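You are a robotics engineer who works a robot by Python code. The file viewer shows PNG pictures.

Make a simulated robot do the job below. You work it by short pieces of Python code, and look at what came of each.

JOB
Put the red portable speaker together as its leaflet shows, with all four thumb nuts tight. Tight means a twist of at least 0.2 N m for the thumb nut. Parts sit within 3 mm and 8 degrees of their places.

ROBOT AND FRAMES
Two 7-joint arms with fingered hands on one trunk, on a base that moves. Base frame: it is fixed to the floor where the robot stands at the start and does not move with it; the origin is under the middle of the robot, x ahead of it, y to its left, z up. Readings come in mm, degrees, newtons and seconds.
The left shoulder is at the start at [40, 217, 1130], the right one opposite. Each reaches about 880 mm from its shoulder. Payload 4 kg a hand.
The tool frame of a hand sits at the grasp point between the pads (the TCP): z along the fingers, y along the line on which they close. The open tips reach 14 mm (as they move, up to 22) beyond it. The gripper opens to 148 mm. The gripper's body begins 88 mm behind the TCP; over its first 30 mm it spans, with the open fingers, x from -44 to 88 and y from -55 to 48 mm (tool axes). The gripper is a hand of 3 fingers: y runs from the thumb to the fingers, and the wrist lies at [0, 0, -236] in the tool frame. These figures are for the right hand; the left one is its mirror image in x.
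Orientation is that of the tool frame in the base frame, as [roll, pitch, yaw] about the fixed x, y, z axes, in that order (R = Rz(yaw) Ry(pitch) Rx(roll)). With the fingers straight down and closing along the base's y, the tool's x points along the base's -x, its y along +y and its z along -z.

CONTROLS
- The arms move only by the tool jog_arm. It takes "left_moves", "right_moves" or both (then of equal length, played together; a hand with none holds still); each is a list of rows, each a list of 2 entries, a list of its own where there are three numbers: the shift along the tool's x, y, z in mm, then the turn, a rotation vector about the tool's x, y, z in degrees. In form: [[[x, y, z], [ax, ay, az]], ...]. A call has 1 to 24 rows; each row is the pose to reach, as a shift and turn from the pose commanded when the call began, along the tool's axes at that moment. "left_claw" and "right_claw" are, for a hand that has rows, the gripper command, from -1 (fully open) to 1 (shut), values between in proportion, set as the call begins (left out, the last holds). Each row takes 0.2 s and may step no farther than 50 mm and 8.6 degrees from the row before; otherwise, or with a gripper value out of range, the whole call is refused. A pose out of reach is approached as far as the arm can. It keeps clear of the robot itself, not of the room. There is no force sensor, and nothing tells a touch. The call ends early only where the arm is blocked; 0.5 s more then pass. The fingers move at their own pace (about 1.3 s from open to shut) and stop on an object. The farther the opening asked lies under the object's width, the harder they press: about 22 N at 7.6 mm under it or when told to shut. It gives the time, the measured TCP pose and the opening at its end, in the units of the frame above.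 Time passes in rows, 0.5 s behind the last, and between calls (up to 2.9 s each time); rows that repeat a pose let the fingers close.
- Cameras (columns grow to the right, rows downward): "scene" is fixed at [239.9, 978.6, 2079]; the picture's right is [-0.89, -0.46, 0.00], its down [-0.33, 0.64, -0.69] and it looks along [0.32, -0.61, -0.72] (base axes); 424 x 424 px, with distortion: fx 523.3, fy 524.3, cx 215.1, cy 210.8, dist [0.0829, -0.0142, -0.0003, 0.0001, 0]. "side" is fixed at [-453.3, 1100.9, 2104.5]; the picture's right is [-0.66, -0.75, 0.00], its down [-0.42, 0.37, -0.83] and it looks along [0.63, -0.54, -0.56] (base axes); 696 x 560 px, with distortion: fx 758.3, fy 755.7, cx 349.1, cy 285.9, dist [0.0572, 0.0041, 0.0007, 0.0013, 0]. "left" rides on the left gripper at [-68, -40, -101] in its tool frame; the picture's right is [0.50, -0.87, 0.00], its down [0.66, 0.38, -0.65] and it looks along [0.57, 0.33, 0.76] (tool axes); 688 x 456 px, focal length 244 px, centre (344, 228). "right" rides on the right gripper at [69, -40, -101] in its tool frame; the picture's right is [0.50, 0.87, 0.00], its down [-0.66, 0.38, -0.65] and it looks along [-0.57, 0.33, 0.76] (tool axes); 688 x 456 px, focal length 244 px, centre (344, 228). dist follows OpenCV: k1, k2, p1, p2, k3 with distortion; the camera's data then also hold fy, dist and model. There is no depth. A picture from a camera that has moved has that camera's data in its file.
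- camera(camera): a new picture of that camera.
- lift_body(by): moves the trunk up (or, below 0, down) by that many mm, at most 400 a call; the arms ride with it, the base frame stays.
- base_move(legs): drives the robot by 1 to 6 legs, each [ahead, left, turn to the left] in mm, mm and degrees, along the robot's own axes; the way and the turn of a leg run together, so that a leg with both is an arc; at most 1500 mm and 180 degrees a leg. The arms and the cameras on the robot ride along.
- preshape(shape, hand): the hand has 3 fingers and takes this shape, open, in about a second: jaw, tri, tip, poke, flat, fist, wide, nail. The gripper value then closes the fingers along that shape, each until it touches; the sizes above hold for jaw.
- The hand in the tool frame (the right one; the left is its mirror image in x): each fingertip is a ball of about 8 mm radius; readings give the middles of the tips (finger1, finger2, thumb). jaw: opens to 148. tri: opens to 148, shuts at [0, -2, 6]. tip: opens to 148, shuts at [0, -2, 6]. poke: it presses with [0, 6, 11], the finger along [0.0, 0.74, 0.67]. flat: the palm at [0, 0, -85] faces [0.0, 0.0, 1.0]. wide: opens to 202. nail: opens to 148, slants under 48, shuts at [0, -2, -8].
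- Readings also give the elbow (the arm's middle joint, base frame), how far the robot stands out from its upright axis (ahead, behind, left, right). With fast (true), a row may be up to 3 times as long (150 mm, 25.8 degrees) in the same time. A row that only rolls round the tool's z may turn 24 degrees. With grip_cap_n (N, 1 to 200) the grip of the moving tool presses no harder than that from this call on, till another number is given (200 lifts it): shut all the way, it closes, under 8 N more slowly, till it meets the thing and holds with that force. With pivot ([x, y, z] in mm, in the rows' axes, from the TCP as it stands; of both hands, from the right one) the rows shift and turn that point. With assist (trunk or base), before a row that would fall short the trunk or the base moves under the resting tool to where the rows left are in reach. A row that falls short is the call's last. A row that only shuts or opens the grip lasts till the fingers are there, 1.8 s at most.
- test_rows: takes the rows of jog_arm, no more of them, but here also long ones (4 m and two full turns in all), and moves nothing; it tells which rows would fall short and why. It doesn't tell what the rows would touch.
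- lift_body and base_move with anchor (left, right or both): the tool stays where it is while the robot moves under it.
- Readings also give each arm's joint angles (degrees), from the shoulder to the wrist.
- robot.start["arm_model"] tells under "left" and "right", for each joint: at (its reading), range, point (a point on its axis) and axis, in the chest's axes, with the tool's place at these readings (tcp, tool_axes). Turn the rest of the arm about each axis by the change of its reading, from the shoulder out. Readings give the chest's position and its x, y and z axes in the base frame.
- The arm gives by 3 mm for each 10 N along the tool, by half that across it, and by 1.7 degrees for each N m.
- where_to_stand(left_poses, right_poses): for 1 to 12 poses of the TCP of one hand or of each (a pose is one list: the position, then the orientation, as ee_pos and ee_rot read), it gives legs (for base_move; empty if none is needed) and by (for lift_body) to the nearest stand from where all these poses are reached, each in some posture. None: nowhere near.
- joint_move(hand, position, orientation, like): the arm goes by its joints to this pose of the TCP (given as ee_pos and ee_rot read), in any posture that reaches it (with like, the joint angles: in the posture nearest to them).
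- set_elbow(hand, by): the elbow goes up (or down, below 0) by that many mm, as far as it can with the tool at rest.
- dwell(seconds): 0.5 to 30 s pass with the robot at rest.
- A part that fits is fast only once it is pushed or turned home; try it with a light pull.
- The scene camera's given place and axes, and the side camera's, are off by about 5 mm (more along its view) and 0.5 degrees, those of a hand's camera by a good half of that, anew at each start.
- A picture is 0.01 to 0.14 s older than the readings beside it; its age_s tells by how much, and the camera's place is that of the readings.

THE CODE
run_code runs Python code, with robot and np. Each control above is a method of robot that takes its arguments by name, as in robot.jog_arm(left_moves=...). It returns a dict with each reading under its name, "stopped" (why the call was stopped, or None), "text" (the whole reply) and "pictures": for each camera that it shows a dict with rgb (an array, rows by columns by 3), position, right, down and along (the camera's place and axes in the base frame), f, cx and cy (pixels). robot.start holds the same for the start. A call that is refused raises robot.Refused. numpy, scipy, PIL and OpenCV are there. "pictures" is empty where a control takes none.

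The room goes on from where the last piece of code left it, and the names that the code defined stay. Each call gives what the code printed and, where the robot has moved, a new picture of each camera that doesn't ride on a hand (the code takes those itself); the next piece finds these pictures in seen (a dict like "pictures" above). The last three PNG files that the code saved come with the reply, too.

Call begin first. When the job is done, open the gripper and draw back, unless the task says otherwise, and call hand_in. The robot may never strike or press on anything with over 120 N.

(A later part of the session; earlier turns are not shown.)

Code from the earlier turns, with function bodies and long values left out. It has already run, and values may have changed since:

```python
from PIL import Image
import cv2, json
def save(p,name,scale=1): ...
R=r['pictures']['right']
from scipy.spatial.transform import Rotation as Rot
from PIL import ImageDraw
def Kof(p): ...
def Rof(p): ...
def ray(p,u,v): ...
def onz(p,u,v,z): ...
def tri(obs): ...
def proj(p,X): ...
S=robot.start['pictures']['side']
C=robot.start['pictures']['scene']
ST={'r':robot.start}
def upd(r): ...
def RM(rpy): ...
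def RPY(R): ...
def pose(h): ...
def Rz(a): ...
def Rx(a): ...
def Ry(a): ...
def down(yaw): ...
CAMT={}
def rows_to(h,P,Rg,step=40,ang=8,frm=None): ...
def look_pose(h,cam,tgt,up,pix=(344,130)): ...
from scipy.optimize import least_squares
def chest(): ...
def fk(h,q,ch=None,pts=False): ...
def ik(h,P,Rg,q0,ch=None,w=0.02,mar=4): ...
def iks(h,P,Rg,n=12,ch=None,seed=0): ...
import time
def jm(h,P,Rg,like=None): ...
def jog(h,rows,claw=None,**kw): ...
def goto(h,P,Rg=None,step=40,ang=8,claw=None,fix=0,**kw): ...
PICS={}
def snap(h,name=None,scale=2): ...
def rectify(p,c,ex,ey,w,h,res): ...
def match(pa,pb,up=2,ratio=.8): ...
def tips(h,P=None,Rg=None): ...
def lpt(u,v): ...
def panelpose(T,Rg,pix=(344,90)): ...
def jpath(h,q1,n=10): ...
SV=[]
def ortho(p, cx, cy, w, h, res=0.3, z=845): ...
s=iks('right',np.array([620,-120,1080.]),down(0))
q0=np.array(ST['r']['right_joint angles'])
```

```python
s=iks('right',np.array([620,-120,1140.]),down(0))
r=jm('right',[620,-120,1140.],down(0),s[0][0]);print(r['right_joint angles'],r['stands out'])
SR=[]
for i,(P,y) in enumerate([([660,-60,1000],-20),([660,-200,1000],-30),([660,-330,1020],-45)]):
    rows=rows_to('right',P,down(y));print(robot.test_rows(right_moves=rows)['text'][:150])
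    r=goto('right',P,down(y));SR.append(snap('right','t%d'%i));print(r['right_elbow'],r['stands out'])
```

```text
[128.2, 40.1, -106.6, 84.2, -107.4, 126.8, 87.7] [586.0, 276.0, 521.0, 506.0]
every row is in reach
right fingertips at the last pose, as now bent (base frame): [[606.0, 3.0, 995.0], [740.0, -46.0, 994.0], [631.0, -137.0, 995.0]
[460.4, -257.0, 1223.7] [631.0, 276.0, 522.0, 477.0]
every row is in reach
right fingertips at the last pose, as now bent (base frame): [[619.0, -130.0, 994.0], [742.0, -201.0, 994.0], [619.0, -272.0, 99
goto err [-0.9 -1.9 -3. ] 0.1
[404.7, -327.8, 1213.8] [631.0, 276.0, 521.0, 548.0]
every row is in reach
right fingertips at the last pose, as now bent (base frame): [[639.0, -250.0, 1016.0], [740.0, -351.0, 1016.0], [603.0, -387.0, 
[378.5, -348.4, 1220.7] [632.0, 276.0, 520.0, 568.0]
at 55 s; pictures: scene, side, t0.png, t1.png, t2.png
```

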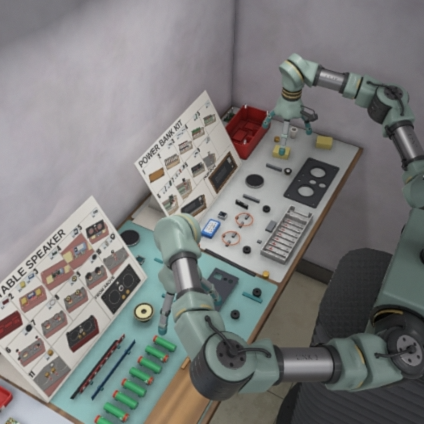

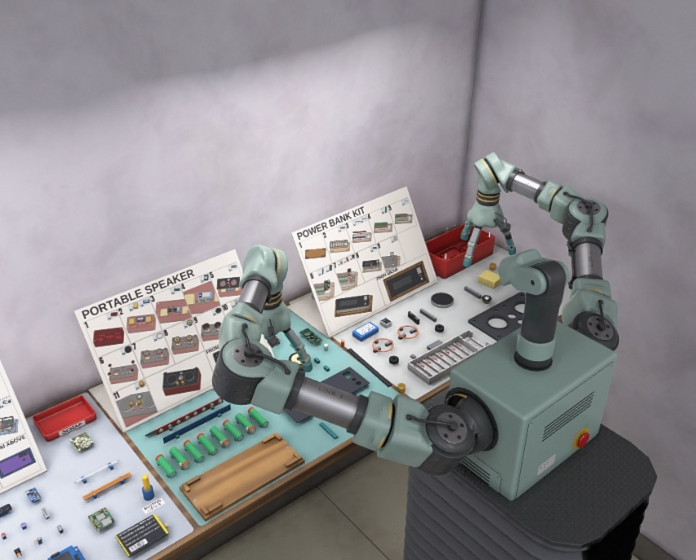

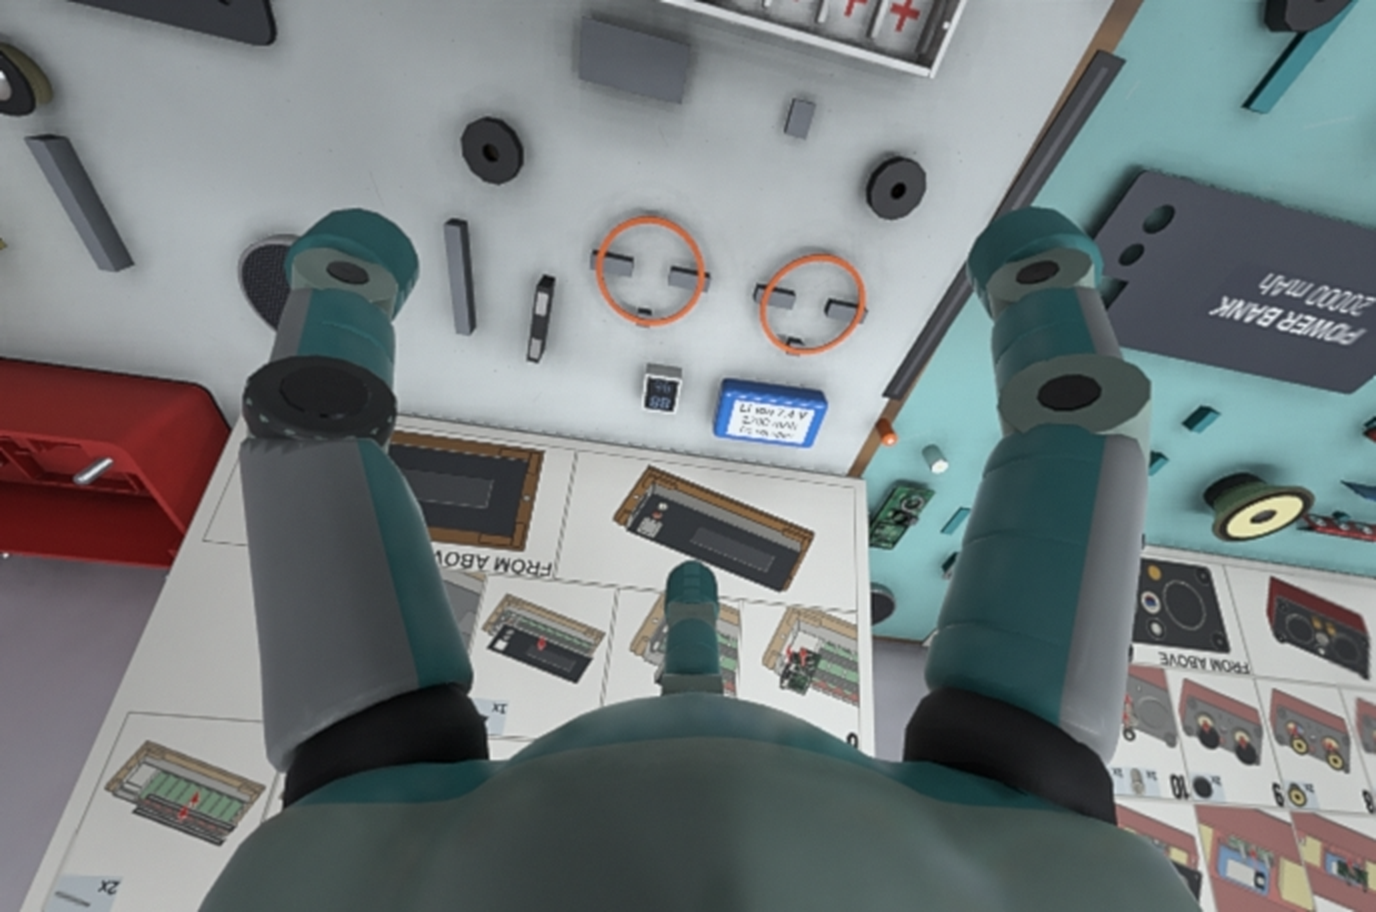

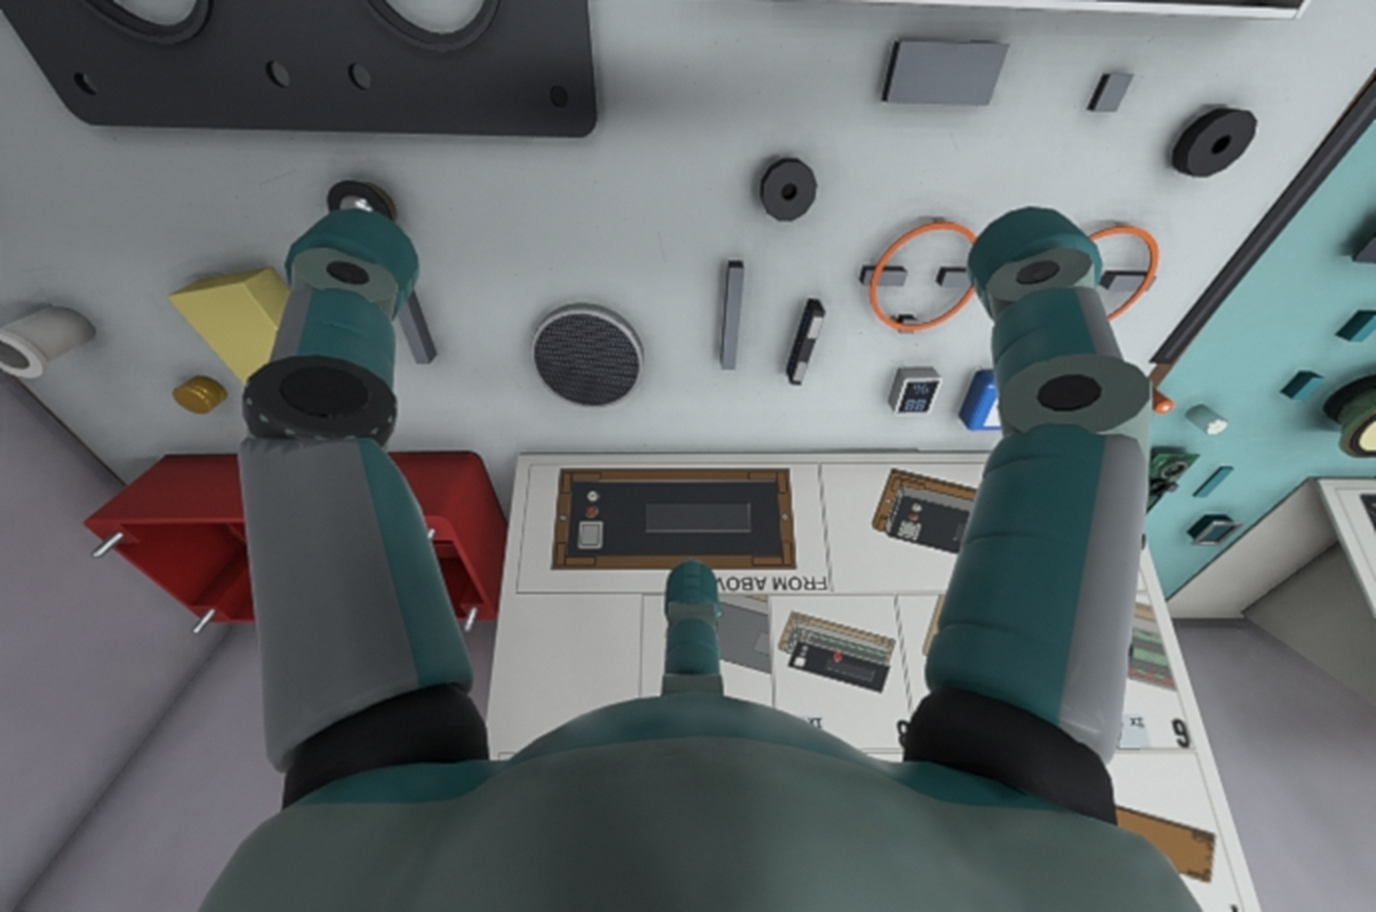

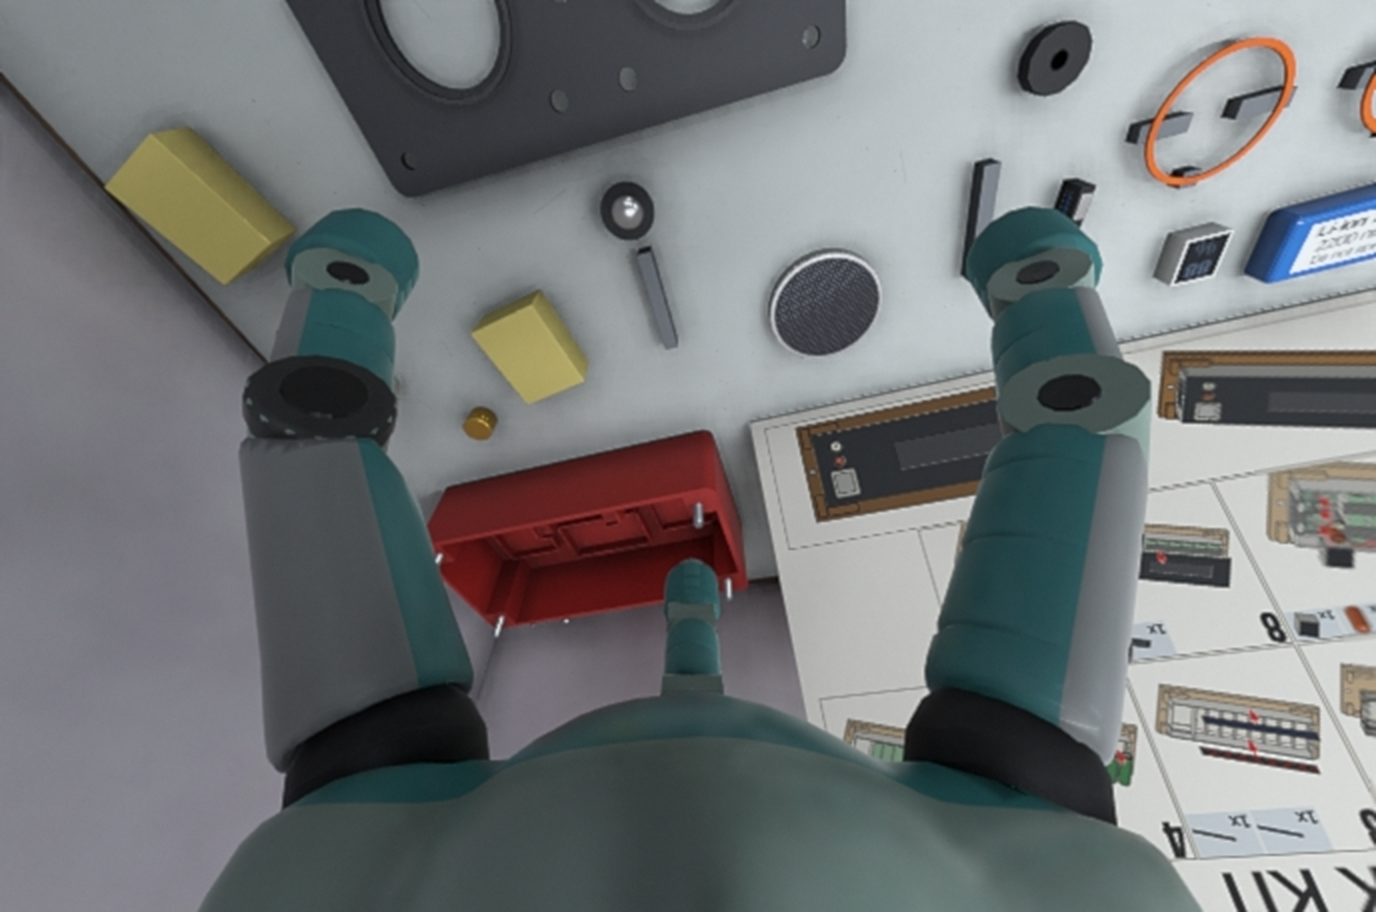

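```python
def crop(p,x0,y0,x1,y1,s,name):
    im=Image.fromarray(p['rgb']).crop((x0,y0,x1,y1));im=im.resize((int(im.width*s),int(im.height*s)),Image.BICUBIC);im.save(name);return im
crop(C,200,85,370,200,7,'o1.png');crop(S,410,200,610,330,6,'o2.png')
# look at the robot body with left camera
goto('left',[600,400,1000],down(20))
p=snap('left','b0');print(pose('left'))
```

```text
(array([598.2, 398.8, 999.3]), array([[-0.9, -0.3, -0. ],
       [-0.3,  0.9, -0. ],
       [ 0. , -0. , -1. ]]))
at 59 s; pictures: scene, side, o1.png, o2.png, b0.png
```

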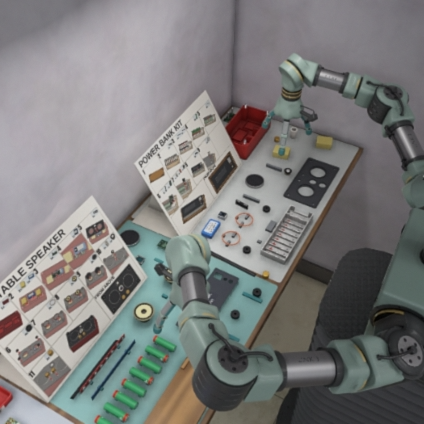

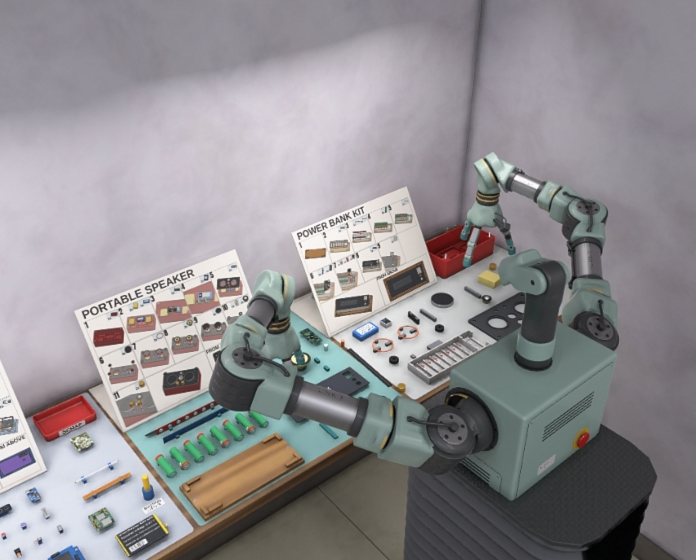

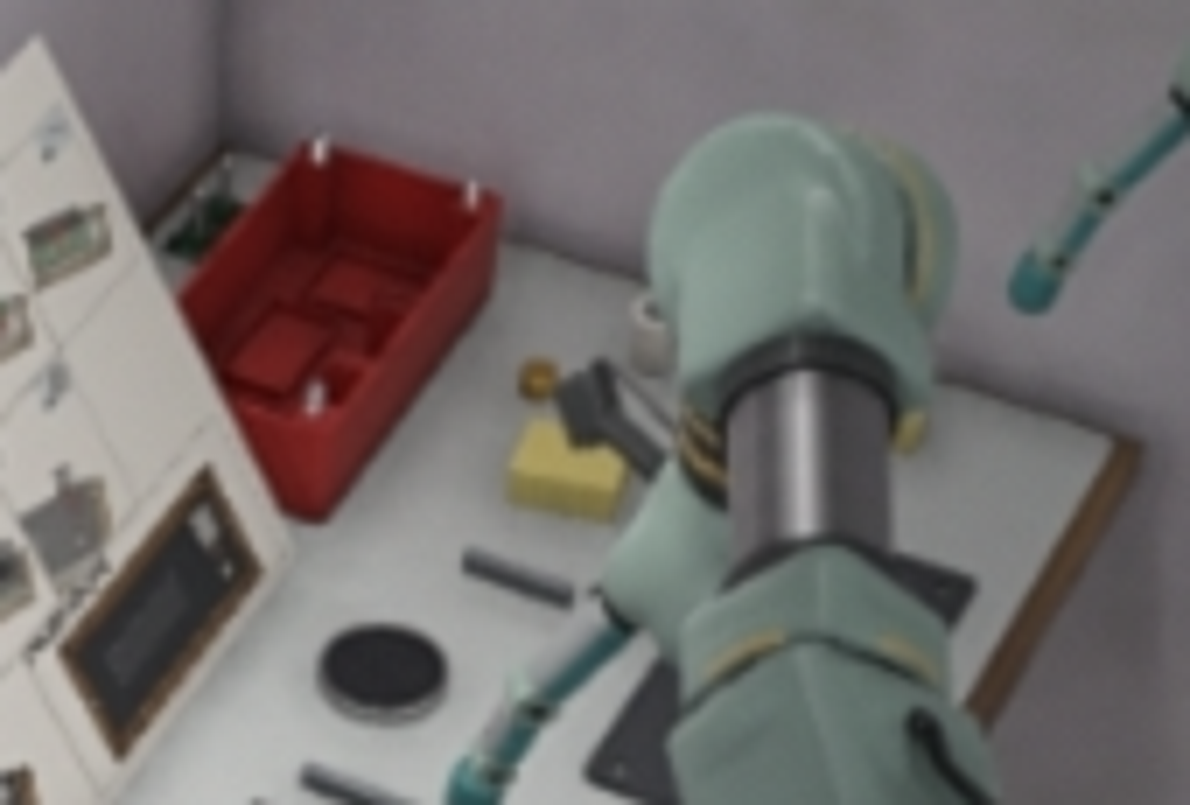

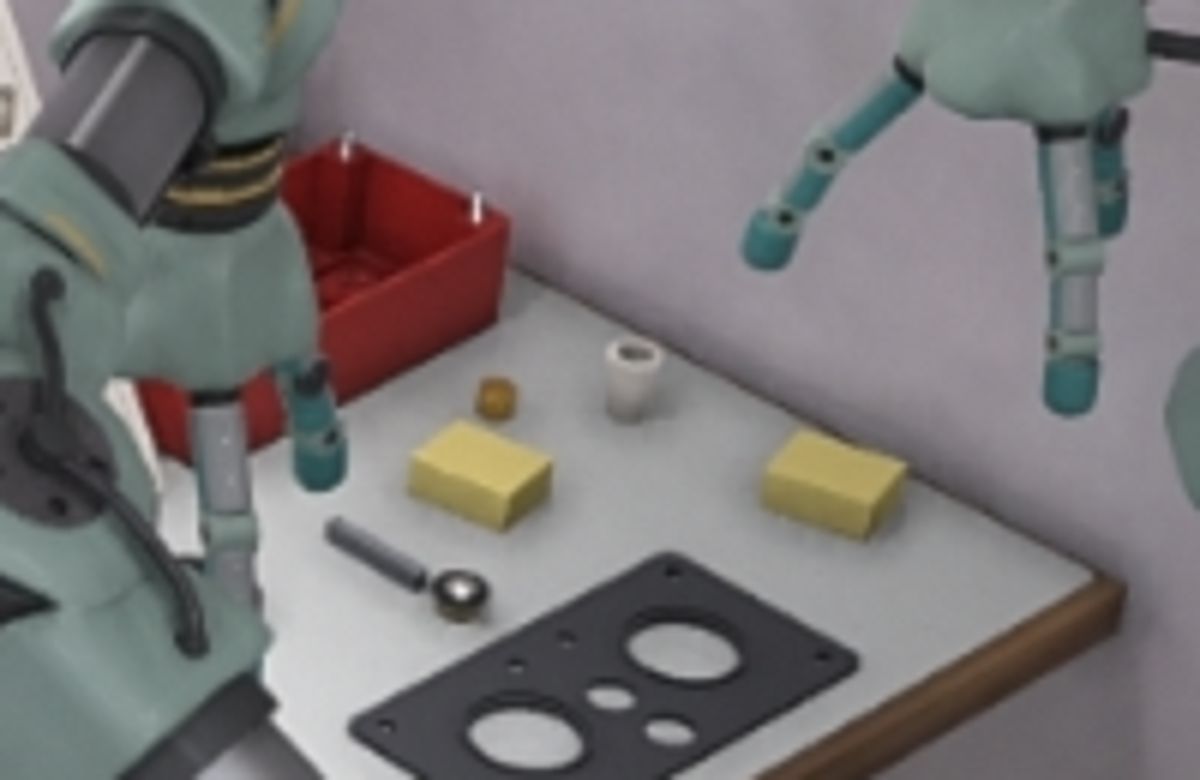

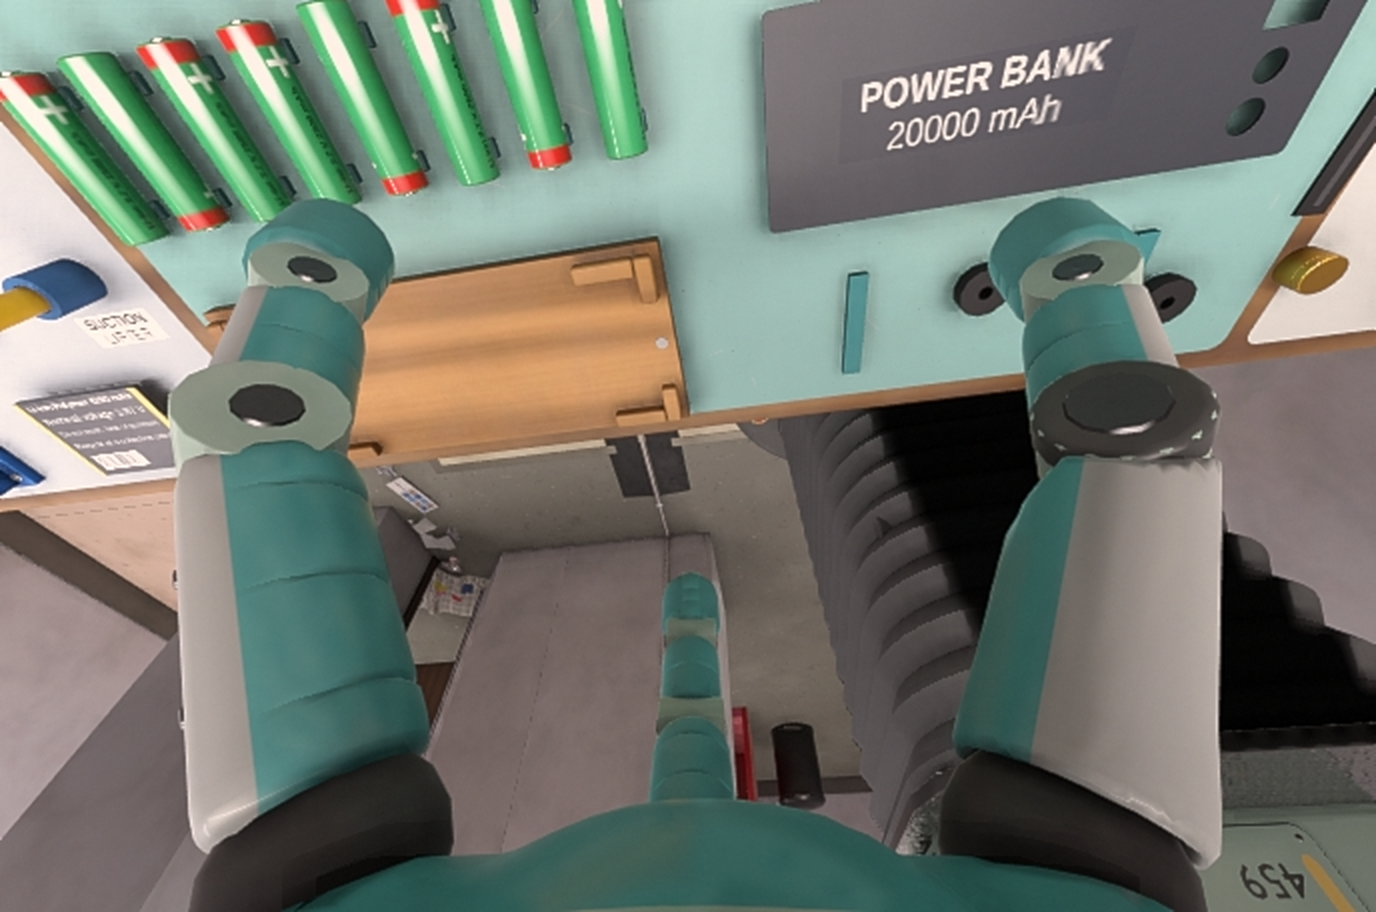

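```python
np.set_printoptions(precision=2,suppress=True)
for k,p in PICS.items():
    t,Rt=p['tool'];h='right' if k[0]=='t' else 'left'
    print(k,Rt.T@(p['position']-t),np.degrees(Rot.from_matrix(CAMT[h][1].T@Rt.T@Rof(p)).as_rotvec()),p['age_s'])
r=robot.dwell(seconds=1);print(r['left_ee_pos'],r['left_ee_rot'],ST['r']['left_ee_pos'],ST['r']['left_ee_rot']);upd(r)
p=snap('left');t,Rt=p['tool'];print(Rt.T@(p['position']-t))
r=robot.dwell(seconds=1);print(r['left_ee_pos'],r['left_ee_rot']);upd(r)
p=snap('left');t,Rt=p['tool'];print(Rt.T@(p['position']-t))
r=robot.camera(camera='left');print(r.keys())
```

```text
a1 [ -69.49  -39.27 -100.39] [ 0.01 -0.04  0.05] 0.033
a2 [ -65.95  -38.37 -101.2 ] [-0.04  0.27  0.12] 0.035
p3 [ -68.39  -39.44 -101.48] [0.14 0.14 0.09] 0.029
p4 [ -66.78  -38.05 -101.53] [ 0.01 -0.03  0.11] 0.024
p5 [ -68.56  -38.71 -100.27] [-0.05  0.08  0.05] 0.035
p2 [-68.56 -38.38 -98.87] [ 0.05 -0.13  0.08] 0.044
p1 [ -67.21  -40.04 -101.08] [0.08 0.09 0.15] 0.056
p6 [-67.58 -39.13 -98.83] [-0.05  0.26  0.05] 0.034
p7 [ -68.45  -37.73 -100.67] [0.07 0.18 0.01] 0.028
p8 [-69.06 -38.89 -99.38] [-0.1   0.08  0.02] 0.039
p9 [-66.48 -39.37 -98.99] [-0.11 -0.01 -0.05] 0.049
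p10 [ -68.5   -39.08 -100.51] [0.06 0.09 0.06] 0.045
pt [ -67.    -38.15 -101.22] [-0.05  0.12  0.13] 0.056
pf [ -68.9   -39.53 -101.15] [0.02 0.14 0.29] 0.049
p11 [ -68.16  -39.9  -100.44] [-0.03  0.23  0.33] 0.039
s0 [ -68.24  -39.32 -101.16] [ 0.03  0.04 -0.07] 0.04
s1 [ -68.86  -39.64 -102.26] [0.06 0.05 0.02] 0.051
s2 [ -69.64  -39.94 -100.38] [-0.01  0.04  0.07] 0.028
t0 [  67.67  -38.59 -101.88] [-0.2  -0.07  0.04] 0.043
t1 [  68.5   -38.55 -102.8 ] [-0.08  0.14  0.11] 0.052
t2 [  69.4  -40.1 -102.8] [-0.08 -0.21  0.14] 0.027
b0 [ -70.2   -38.94 -101.65] [-0.12  0.07  0.05] 0.044
[598.2, 398.9, 999.3] [-179.9, -0.2, -159.9] [598.2, 398.8, 999.3] [-180.0, -0.2, -160.1]
[ -71.16  -39.87 -101.28]
[598.2, 398.9, 999.4] [-179.9, -0.2, -159.9]
[ -71.13  -39.96 -101.18]
dict_keys(['stopped', 'text', 'taken', 'pictures'])
at 61 s; pictures: scene, side
```

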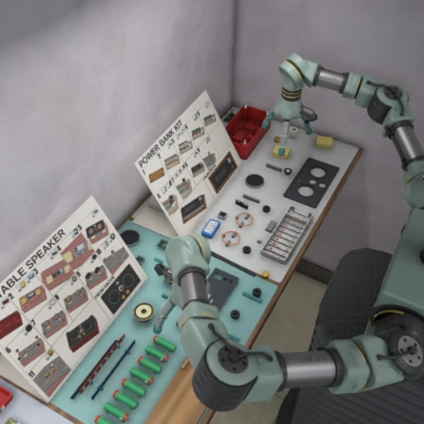

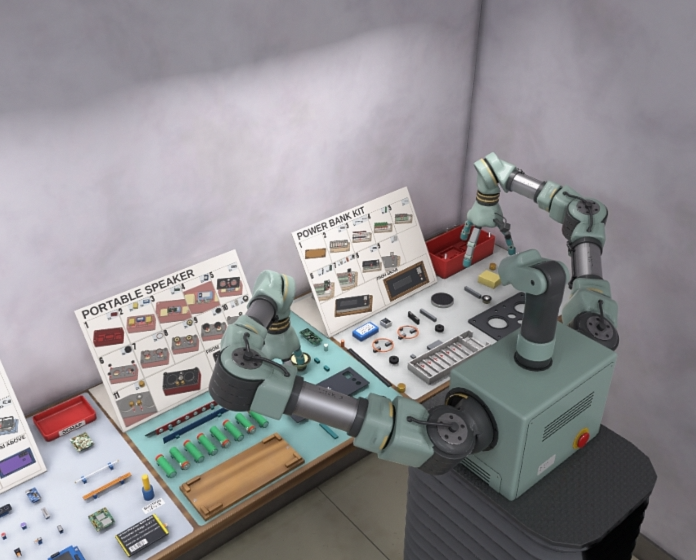

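```python
CMD={};LOG=[]
NOM={'left':np.array([-68.4,-39.5,-101.]),'right':np.array([68.6,-39.5,-101.2])}
def jm(h,P,Rg,like=None):
    kw=dict(hand=h,position=list(map(float,P)),orientation=list(map(float,RPY(Rg))))
    if like is not None: kw['like']=list(map(float,like))
    r=upd(robot.joint_move(**kw));CMD[h]=(np.array(P,float),Rg.copy());return r
def jog(h,rows,claw=None,**kw):
    a={h+'_moves':rows}
    if claw is not None: a[h+'_claw']=float(claw)
    r=upd(robot.jog_arm(**a,**kw))
    p0,R0=CMD[h]
    if r['stopped']: CMD[h]=pose(h)
    else: CMD[h]=(p0+R0@np.array(rows[-1][0]),R0@Rot.from_rotvec(np.radians(rows[-1][1])).as_matrix())
    return r
def err(h):
    p,Rt=pose(h);return p-CMD[h][0],np.degrees(Rot.from_matrix(Rt@CMD[h][1].T).as_rotvec())
def goto(h,P=None,Rg=None,step=40,ang=8,claw=None,hold=0,quiet=False,**kw):
    P=CMD[h][0].copy() if P is None else np.array(P,float)
    if Rg is None: Rg=CMD[h][1].copy()
    for it in range(8):
        rows=rows_to(h,P,Rg,step,ang,CMD[h]);last=len(rows)<=24
        r=jog(h,(rows+[rows[-1]]*hold)[:24],claw,**kw)
        if last or r['stopped']: break
    e,ea=err(h)
    if not quiet and (np.linalg.norm(e)>3.5 or np.linalg.norm(ea)>1.2): print('goto err',e,ea)
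    return r
def snap(h,name=None,scale=2):
    r=robot.camera(camera=h);p=r['pictures'][h]
    if h in('left','right'):
        p['tool']=pose(h);p['h']=h;p['cmd']=(CMD[h][0].copy(),CMD[h][1].copy()) if h in CMD else None;p['open']=ST['r'][h+'_opening'];p['tips']=np.array(ST['r'][h+'_fingertips'])
    if name: PICS[name]=p; save(p,name+'.png',scale)
    return p
CAMR={'left':np.array([[0.5,-0.8660254,0],[0,0,0],[0,0,0]])}
# mean nominal rotation of each camera in tool frame
for h in('left','right'):
    ps=[p for k,p in PICS.items() if (k[0]=='t')==(h=='right')]
    CAMT[h]=(NOM[h],Rot.from_matrix([p['tool'][1].T@Rof(p) for p in ps]).mean().as_matrix())
jm('left',[620,330,1000],down(90),ST['r']['left_joint angles'][:6]+[30])
CALL=[]
T=np.array([660,330,845.])
rng=np.random.default_rng(1)
for yaw,tx,ty,D in [(90,0,0,230),(120,10,0,200),(150,0,12,240),(180,-10,0,200),(205,0,-12,220),(180,12,12,250),(140,-12,-10,210),(100,0,15,200),(60,15,0,230),(30,0,0,200),(0,-12,0,240),(-30,0,12,210),(-55,10,-10,230),(-20,0,-12,200),(20,12,10,220),(70,-12,0,215)]:
    Rg=Rx(tx)@Ry(ty)@down(yaw)
    d=Rg@CAMT['left'][1]@np.array([0,-90/243.5,1]);d/=np.linalg.norm(d)
    P=T-d*D-Rg@CAMT['left'][0]
    while tips('left',P,Rg)[:,2].min()<905: P=P-d*5
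    tx_=robot.test_rows(left_moves=rows_to('left',P,Rg,40,16,CMD['left']))['text']
    if 'short' in tx_: print('skip',yaw);continue
    goto('left',P,Rg,hold=1);p=snap('left');CALL.append(p)
    Rc=Rof(p)@CAMT['left'][1].T;pc=p['position']-Rc@NOM['left']
    print(yaw,*err('left'),pc-CMD['left'][0],np.degrees(Rot.from_matrix(Rc@CMD['left'][1].T).as_rotvec()))
```

```text
90 [ 0.94 -0.94 -0.61] [-0.1  0.2  0.1] [ 1.49 -0.88 -1.21] [-0.06  0.32  0.17]
120 [1.26 0.04 0.24] [0.15 0.24 0.04] [ 0.08  0.32 -0.22] [0.27 0.17 0.15]
150 [ 0.23 -1.51  0.58] [-0.03 -0.18  0.04] [ 0.81 -0.68 -0.52] [ 0.12 -0.11  0.04]
180 [-0.27 -0.26 -1.08] [ 0.  -0.   0.2] [ 0.67  0.31 -0.55] [-0.13 -0.1   0.18]
205 [-0.28 -0.87  0.96] [ 0.    0.07 -0.18] [-0.68  0.03  0.37] [ 0.01  0.1  -0.18]
180 [0.87 0.34 1.4 ] [0.03 0.17 0.06] [ 0.8  -1.23  1.67] [-0.06  0.1   0.11]
140 [-0.04  0.31  0.08] [ 0.02 -0.41  0.12] [ 0.64  0.48 -2.42] [ 0.   -0.36  0.1 ]
100 [-0.14  0.38  0.16] [ 0.22  0.05 -0.16] [0.28 0.51 0.64] [ 0.15  0.05 -0.12]
60 [-1.48 -0.33  1.06] [-0.15  0.05 -0.04] [-0.06 -0.87 -0.33] [-0.16  0.04 -0.05]
30 [ 0.49 -0.96  0.99] [ 0.05 -0.09  0.2 ] [0.83 0.65 0.21] [ 0.16 -0.13  0.13]
0 [ 0.02  0.52 -1.29] [-0.1  0.1  0.2] [-0.05  0.37 -1.18] [-0.08  0.12  0.12]
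-30 [0.09 0.41 0.06] [ 0.07 -0.01  0.04] [ 2.01  0.89 -0.45] [0.12 0.02 0.01]
-55 [ 0.56 -0.14 -1.01] [-0.13  0.13  0.08] [ 1.65 -1.4  -0.03] [-0.02  0.07 -0.02]
-20 [-0.41  0.45  1.25] [ 0.28  0.07 -0.14] [0.89 1.14 1.34] [ 0.29  0.05 -0.03]
20 [-0.33  0.09 -0.18] [0.27 0.02 0.07] [ 0.53  0.07 -0.45] [0.21 0.09 0.14]
70 [-0.68  0.47  1.46] [-0.    0.38  0.04] [1.1  1.05 1.01] [0.   0.47 0.16]
at 91 s; pictures: scene, side
```

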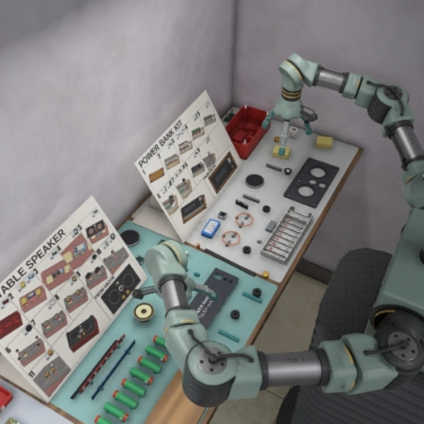

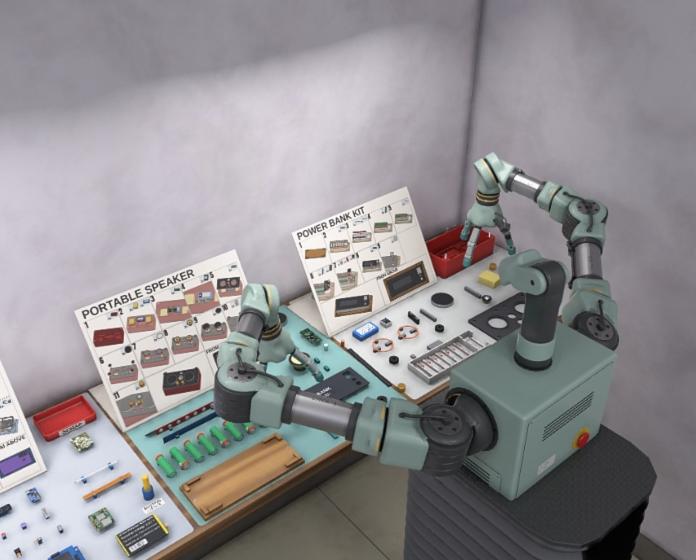

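```python
from scipy.sparse import lil_matrix
def handmask(ps):
    st=np.stack([p['rgb'].astype(np.float32) for p in ps])
    m=np.zeros((456,688),np.uint8)
    cv2.fillPoly(m,[np.array([[115,95],[205,95],[205,150],[185,225],[220,360],[232,420],[255,420],[320,392],[322,280],[368,280],[372,392],[440,420],[465,420],[470,360],[510,230],[485,130],[490,95],[580,95],[590,180],[620,190],[620,456],[85,456],[80,180],[115,150]])],1)
    return m
HM={'left':handmask(CALL)}
m=np.zeros((456,688),np.uint8)
cv2.fillPoly(m,[np.array([[135,98],[215,98],[215,150],[200,215],[240,335],[250,372],[325,345],[328,275],[364,275],[368,345],[445,372],[458,335],[495,215],[478,140],[480,98],[558,98],[582,180],[582,260],[565,400],[610,456],[92,456],[135,400],[115,220],[115,180]])],1)
HM['right']=m
def toolest(p):
    h=p['h'];Rc=Rof(p)@CAMT[h][1].T;pc=p['position']-Rc@NOM[h]
    Rm=Rot.from_matrix([Rc,p['tool'][1]]).mean().as_matrix()
    if p.get('cmd') is not None and np.linalg.norm(p['cmd'][0]-(pc+p['tool'][0])/2)<2.5:
        return (pc+p['tool'][0]+2*p['cmd'][0])/4,Rm
    return (pc+p['tool'][0])/2,Rm
def feats(p,c,w=420,res=0.4,z=845):
    n=int(w/res);us=(np.arange(n)+.5)*res-w/2
    U,V=np.meshgrid(us,us);X=np.stack([c[0]-V,c[1]-U,np.full_like(U,z)],-1)
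    mp=proj(p,X).astype(np.float32)
    g=cv2.remap(cv2.cvtColor(p['rgb'],cv2.COLOR_RGB2GRAY),mp[...,0],mp[...,1],cv2.INTER_CUBIC)
    ok=cv2.remap((1-HM[p['h']])*255,mp[...,0],mp[...,1],cv2.INTER_NEAREST)
    ok[np.linalg.norm(X-p['position'],axis=-1)>380]=0
    ok=cv2.erode(ok,np.ones((15,15),np.uint8))
    k,d=cv2.SIFT_create(contrastThreshold=0.025,enable_precise_upscale=True).detectAndCompute(g,ok)
    xy=np.array([q.pt for q in k]);W=np.stack([c[0]-((xy[:,1]+.5)*res-w/2),c[1]-((xy[:,0]+.5)*res-w/2),np.full(len(xy),z)],-1)
    return proj(p,W),W,d,np.array([q.size for q in k])*res
def tracks(ps,c,**kw):
    F=[feats(p,c,**kw) for p in ps];par={}
    def find(a):
        while par.setdefault(a,a)!=a: a=par[a]
        return a
    for i in range(len(ps)):
        for j in range(i+1,len(ps)):
            for m_,n_ in cv2.BFMatcher().knnMatch(F[i][2],F[j][2],k=2):
                a,b=m_.queryIdx,m_.trainIdx
                if m_.distance<.7*n_.distance and np.linalg.norm(F[i][1][a]-F[j][1][b])<14 and F[i][3][a]<7:
                    par[find((i,a))]=find((j,b))
    G={}
    for k in list(par): G.setdefault(find(k),[]).append(k)
    return [[(i,F[i][0][a]) for i,a in g] for g in G.values() if len(g)>=3 and len({i for i,a in g})==len(g)]
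EXT={}
def ba(ps,tr,h,fit_f=False):
    TE=[toolest(p) for p in ps];n=len(ps)
    X0=np.array([tri([(ps[i],*uv) for i,uv in t])[0] for t in tr])
    ii=np.array([i for t in tr for i,uv in t]);jj=np.array([j for j,t in enumerate(tr) for _ in t]);UV=np.array([uv for t in tr for i,uv in t])
    TP=np.array([t[0] for t in TE]);TRm=np.array([t[1] for t in TE])
    def un(x):
        e=x[:7];d=x[7:7+6*n].reshape(n,6);X=x[7+6*n:].reshape(-1,3)
        Rt=Rot.from_rotvec(np.radians(d[:,3:])).as_matrix()@TRm;Pt=TP+d[:,:3]
        Re=CAMT[h][1]@Rot.from_rotvec(np.radians(e[3:6])).as_matrix();pe=NOM[h]+e[:3]
        return e,d,X,Rt@Re,Pt+Rt@pe,pe,Re
    def f(x):
        e,d,X,Rc,Pc,_,_=un(x);c=np.einsum('nij,ni->nj',Rc[ii],X[jj]-Pc[ii])
        r=((243.5+e[6])*c[:,:2]/c[:,2:]+[343.5,227.5]-UV)/0.3
        r=r/np.sqrt(np.sqrt(1+(r**2).sum(1,keepdims=True)/4))
        return np.r_[r.ravel(),(d/[.4,.4,.4,.06,.06,.06]).ravel(),e/[4,4,4,.6,.6,.6,2 if fit_f else .01]]
    x0=np.r_[np.zeros(7+6*n),X0.ravel()];Sp=lil_matrix((len(f(x0)),len(x0)),dtype=int)
    for k in range(len(ii)):
        Sp[2*k:2*k+2,:7]=1;Sp[2*k:2*k+2,7+6*ii[k]:13+6*ii[k]]=1;Sp[2*k:2*k+2,7+6*n+3*jj[k]:10+6*n+3*jj[k]]=1
    for k in range(6*n): Sp[2*len(ii)+k,7+k]=1
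    for k in range(7): Sp[2*len(ii)+6*n+k,k]=1
    s=least_squares(f,x0,jac_sparsity=Sp,x_scale='jac',max_nfev=60,tr_options={'atol':1e-10,'btol':1e-10,'maxiter':3000})
    e,d,X,Rc,Pc,pe,Re=un(s.x);res=np.linalg.norm(s.fun[:2*len(ii)].reshape(-1,2),axis=1)*.3
    print('ext',e,'res med',np.median(res),'pose rms',d.std(0),'mean',d.mean(0))
    bad=np.zeros(len(tr),bool);np.logical_or.at(bad,jj,res>0.7)
    return pe,Re,X,bad,d
t0=time.time();tr=tracks(CALL,[660,330]);print(len(tr),sum(map(len,tr)),time.time()-t0)
pe,Re,X,bad,d=ba(CALL,tr,'left');tr=[t for t,b in zip(tr,bad) if not b];print(len(tr))
pe,Re,X,bad,d=ba(CALL,tr,'left',True)
pe,Re,X,bad,d=ba(CALL,tr,'left');print(time.time()-t0);print(d)
print(np.histogram(X[:,2],np.arange(835,880,1))[0]);EXT['left']=(pe,Re)
```

```text
373 2529 162.36188626289368
ext [ 2.39  2.12  3.32 -0.09 -0.14  0.04  0.  ] res med 0.14856075840417954 pose rms [0.36 0.34 0.23 0.02 0.03 0.04] mean [ 0.  0.  0. -0.  0. -0.]
300
ext [ 2.19  2.03  3.37 -0.13 -0.14  0.05  0.36] res med 0.13412146976738132 pose rms [0.35 0.31 0.24 0.02 0.03 0.03] mean [ 0.  0.  0. -0.  0. -0.]
ext [ 2.29  2.11  3.3  -0.12 -0.13  0.04  0.  ] res med 0.13422160268714411 pose rms [0.35 0.32 0.24 0.02 0.03 0.03] mean [ 0.  0.  0. -0.  0. -0.]
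173.15125918388367
[[ 0.11 -0.16 -0.54  0.03 -0.02 -0.05]
 [ 0.13  0.03 -0.09 -0.01 -0.03 -0.02]
 [ 0.2  -0.23  0.43 -0.02  0.03  0.08]
 [-0.34  0.04  0.02  0.01  0.01  0.02]
 [-0.31 -0.23  0.07 -0.   -0.   -0.  ]
 [-0.14 -0.44  0.03 -0.02  0.01 -0.03]
 [ 0.35 -0.36 -0.38  0.01  0.02  0.01]
 [ 0.75  0.29 -0.08 -0.01 -0.07  0.03]
 [ 0.14  0.44 -0.01 -0.01 -0.01 -0.01]
 [-0.44 -0.14  0.    0.02  0.05 -0.02]
 [-0.18  0.41 -0.07 -0.    0.01 -0.05]
 [-0.72 -0.16 -0.2  -0.03 -0.01  0.05]
 [-0.03 -0.27 -0.01  0.   -0.01 -0.04]
 [-0.08  0.26  0.35  0.01  0.01  0.01]
 [ 0.22  0.7   0.15  0.04 -0.01 -0.  ]
 [ 0.35 -0.18  0.33 -0.01  0.02  0.02]]
[  0   0   0   0   0   6   4   2   1   6   3   0   1   6   3 107 120  11
   6   6   4   2   8   0   1   0   0   2   0   0   0   1   0   0   0   0
   0   0   0   0   0   0   0   0]
at 91 s; pictures: none, as the robot has not moved
```

```python
goto('left',[600,430,1030],down(90))
jm('right',[640,-200,1020],down(0),ST['r']['right_joint angles'])
CALR=[]
T=np.array([640,-60,845.])
for yaw,tx,ty,D in [(0,0,0,230),(-30,10,0,200),(-45,0,-12,240),(-10,-10,0,200),(20,0,-12,220),(50,12,12,250),(80,-12,-10,210),(110,0,10,200),(140,15,0,230),(170,0,0,200),(200,-12,0,240),(230,0,-12,210),(210,10,10,230),(160,0,-12,200),(110,12,-10,220),(60,-12,0,215)]:
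    Rg=Rx(tx)@Ry(ty)@down(yaw)
    d=Rg@CAMT['right'][1]@np.array([0,-90/243.5,1]);d/=np.linalg.norm(d)
    P=T-d*D-Rg@CAMT['right'][0]
    while tips('right',P,Rg)[:,2].min()<915: P=P-d*5
    tx_=robot.test_rows(right_moves=rows_to('right',P,Rg,40,16,CMD['right']))['text']
    if 'short' in tx_ or tips('right',P,Rg)[:,0].max()>800: print('skip',yaw);continue
    goto('right',P,Rg,hold=1);p=snap('right');CALR.append(p)
t0=time.time();tr=tracks(CALR,[650,-60],w=380);print(len(tr),sum(map(len,tr)),time.time()-t0)
pe,Re,X,bad,d=ba(CALR,tr,'right');tr=[t for t,b in zip(tr,bad) if not b];print(len(tr))
pe,Re,X,bad,d=ba(CALR,tr,'right',True)
pe,Re,X,bad,d=ba(CALR,tr,'right');print(time.time()-t0)
print(np.histogram(X[:,2],np.arange(835,880,1))[0]);EXT['right']=(pe,Re)
```

```text
310 1222 32.6730580329895
ext [ 0.6  -1.23 -6.02 -0.09 -0.26 -0.09  0.  ] res med 0.2172192818299476 pose rms [0.28 0.34 0.44 0.03 0.02 0.04] mean [ 0. -0.  0.  0.  0. -0.]
223
ext [ 0.38 -1.19 -5.58 -0.08 -0.23 -0.13 -0.05] res med 0.16547730886390036 pose rms [0.22 0.33 0.43 0.03 0.03 0.04] mean [ 0. -0.  0.  0.  0. -0.]
ext [ 0.4  -1.2  -5.57 -0.08 -0.23 -0.13 -0.  ] res med 0.165148685770943 pose rms [0.22 0.33 0.43 0.03 0.03 0.04] mean [ 0. -0.  0.  0.  0. -0.]
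40.90591883659363
[ 0  0  1  3  2  6 11 14  7  5  2  6 14 16 15  4  6  0  8 31  1  2  8 28
  9  2  4  9  4  1  1  1  2  0  0  0  0  0  0  0  0  0  0  0]
at 122 s; pictures: scene, side
```

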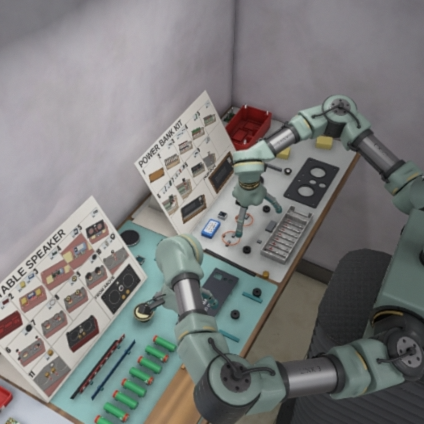

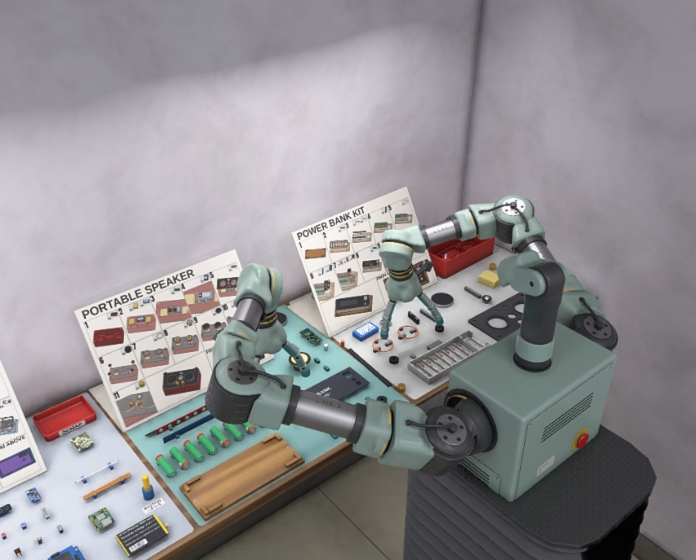

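```python
def fixp(p):
    if p.get('fixed'): return p
    h=p['h'];P,Rt=toolest(p);q=dict(p);q['raw']=p;Rc=Rt@EXT[h][1]
    q.update(position=P+Rt@EXT[h][0],right=Rc[:,0],down=Rc[:,1],along=Rc[:,2],cx=343.5,cy=227.5,fixed=True,T=(P,Rt));return q
_snap=snap
def snap(h,name=None,scale=2):
    p=_snap(h)
    if 'h' in p: p=fixp(p)
    if name: PICS[name]=p; save(p,name+'.png',scale)
    return p
for k,p in list(PICS.items()):
    p['h']='right' if k[0]=='t' else 'left';PICS[k]=fixp(p)
def grid(img,cx,cy,w,h,res,g=10,lab=None,marks=(),circles=(),polys=()):
    im=Image.fromarray(img).convert('RGB');d=ImageDraw.Draw(im,'RGBA')
    U=lambda y:(cy+w/2-y)/res-.5;V=lambda x:(cx+h/2-x)/res-.5
    lab=lab or g
    for y in np.arange(np.ceil((cy-w/2)/g)*g,cy+w/2,g):
        d.line([U(y),0,U(y),8],fill=(255,0,255,255))
        for x in np.arange(np.ceil((cx-h/2)/g)*g,cx+h/2,g): d.point([(U(y),V(x)),(U(y)+1,V(x)),(U(y),V(x)+1),(U(y)-1,V(x)),(U(y),V(x)-1)],fill=(255,0,255,200))
        if y%lab==0: d.text((U(y)+2,8),'%d'%y,fill=(255,0,255,255))
    for x in np.arange(np.ceil((cx-h/2)/g)*g,cx+h/2,g):
        d.line([0,V(x),8,V(x)],fill=(255,0,255,255))
        if x%lab==0: d.text((10,V(x)-5),'%d'%x,fill=(255,0,255,255))
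    for m in marks:
        u,v=U(m[1]),V(m[0]);d.line([u-7,v,u+7,v],fill=(0,255,0,255));d.line([u,v-7,u,v+7],fill=(0,255,0,255))
    for x,y,r in circles: d.ellipse([U(y)-r/res,V(x)-r/res,U(y)+r/res,V(x)+r/res],outline=(0,255,0,200))
    for pl in polys: d.line([(U(q[1]),V(q[0])) for q in list(pl)+[pl[0]]],fill=(0,255,0,200))
    return np.array(im)
def top(p,cx,cy,z,w=100,h=None,res=0.15,g=10,lab=None,gam=1,**kw):
    h=h or w;im=rectify(p,[cx,cy,z],[0,-1,0],[-1,0,0],w,h,res)
    if gam!=1: im=(255*(im/255.)**gam).astype(np.uint8)
    return grid(im,cx,cy,w,h,res,g,lab,**kw)
def show(*ims,name='o.png'):
    H=max(i.shape[0] for i in ims);Image.fromarray(np.hstack([np.pad(i,((0,H-i.shape[0]),(0,4),(0,0))) for i in ims])).save(name)
def mosaic(ps,cx,cy,w,h,res,z):
    us=(np.arange(int(w/res))+.5)*res-w/2;vs=(np.arange(int(h/res))+.5)*res-h/2
    U,V=np.meshgrid(us,vs);X=np.stack([cx-V,cy-U,np.full_like(U,z)],-1);best=np.full(U.shape,1e9);out=np.zeros(U.shape+(3,),np.uint8)
    for p in ps:
        m=proj(p,X).astype(np.float32);ok=cv2.remap(1-HM[p['h']],m[...,0],m[...,1],cv2.INTER_NEAREST)>0
        D=np.linalg.norm(X-p['position'],axis=-1);sc=D**2/(p['position'][2]-z)
        use=ok&(sc<best);out[use]=cv2.remap(p['rgb'],m[...,0],m[...,1],cv2.INTER_CUBIC)[use];best[use]=sc[use]
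    return out
R['h']='right';R['tool']=(np.array(robot.start['right_ee_pos']),RM(robot.start['right_ee_rot']))
ALL=[PICS[k] for k in('s0','s1','s2','t0','t1','t2','b0')]+[fixp(p) for p in CALL+CALR]+[fixp(R)]
show(grid(mosaic(ALL,730,-100,1100,600,0.55,845),730,-100,1100,600,0.55,50),name='map.png')
ims=[]
for p in (fixp(CALL[0]),fixp(CALR[0])):
    im=Image.fromarray(p['rgb']).resize((1376,912),Image.BICUBIC);d=ImageDraw.Draw(im)
    for t in p['tips']:
        X=p['T'][0]+p['T'][1]@t;u,v=(proj(p,X)+.5)*2;rr=2*243.5*8/((X-p['position'])@p['along'])
        d.ellipse([u-rr,v-rr,u+rr,v+rr],outline=(255,0,0))
    ims.append(np.array(im)[150:700,200:1200])
show(*ims)
```

```text
at 122 s; pictures: none, as the robot has not moved
```

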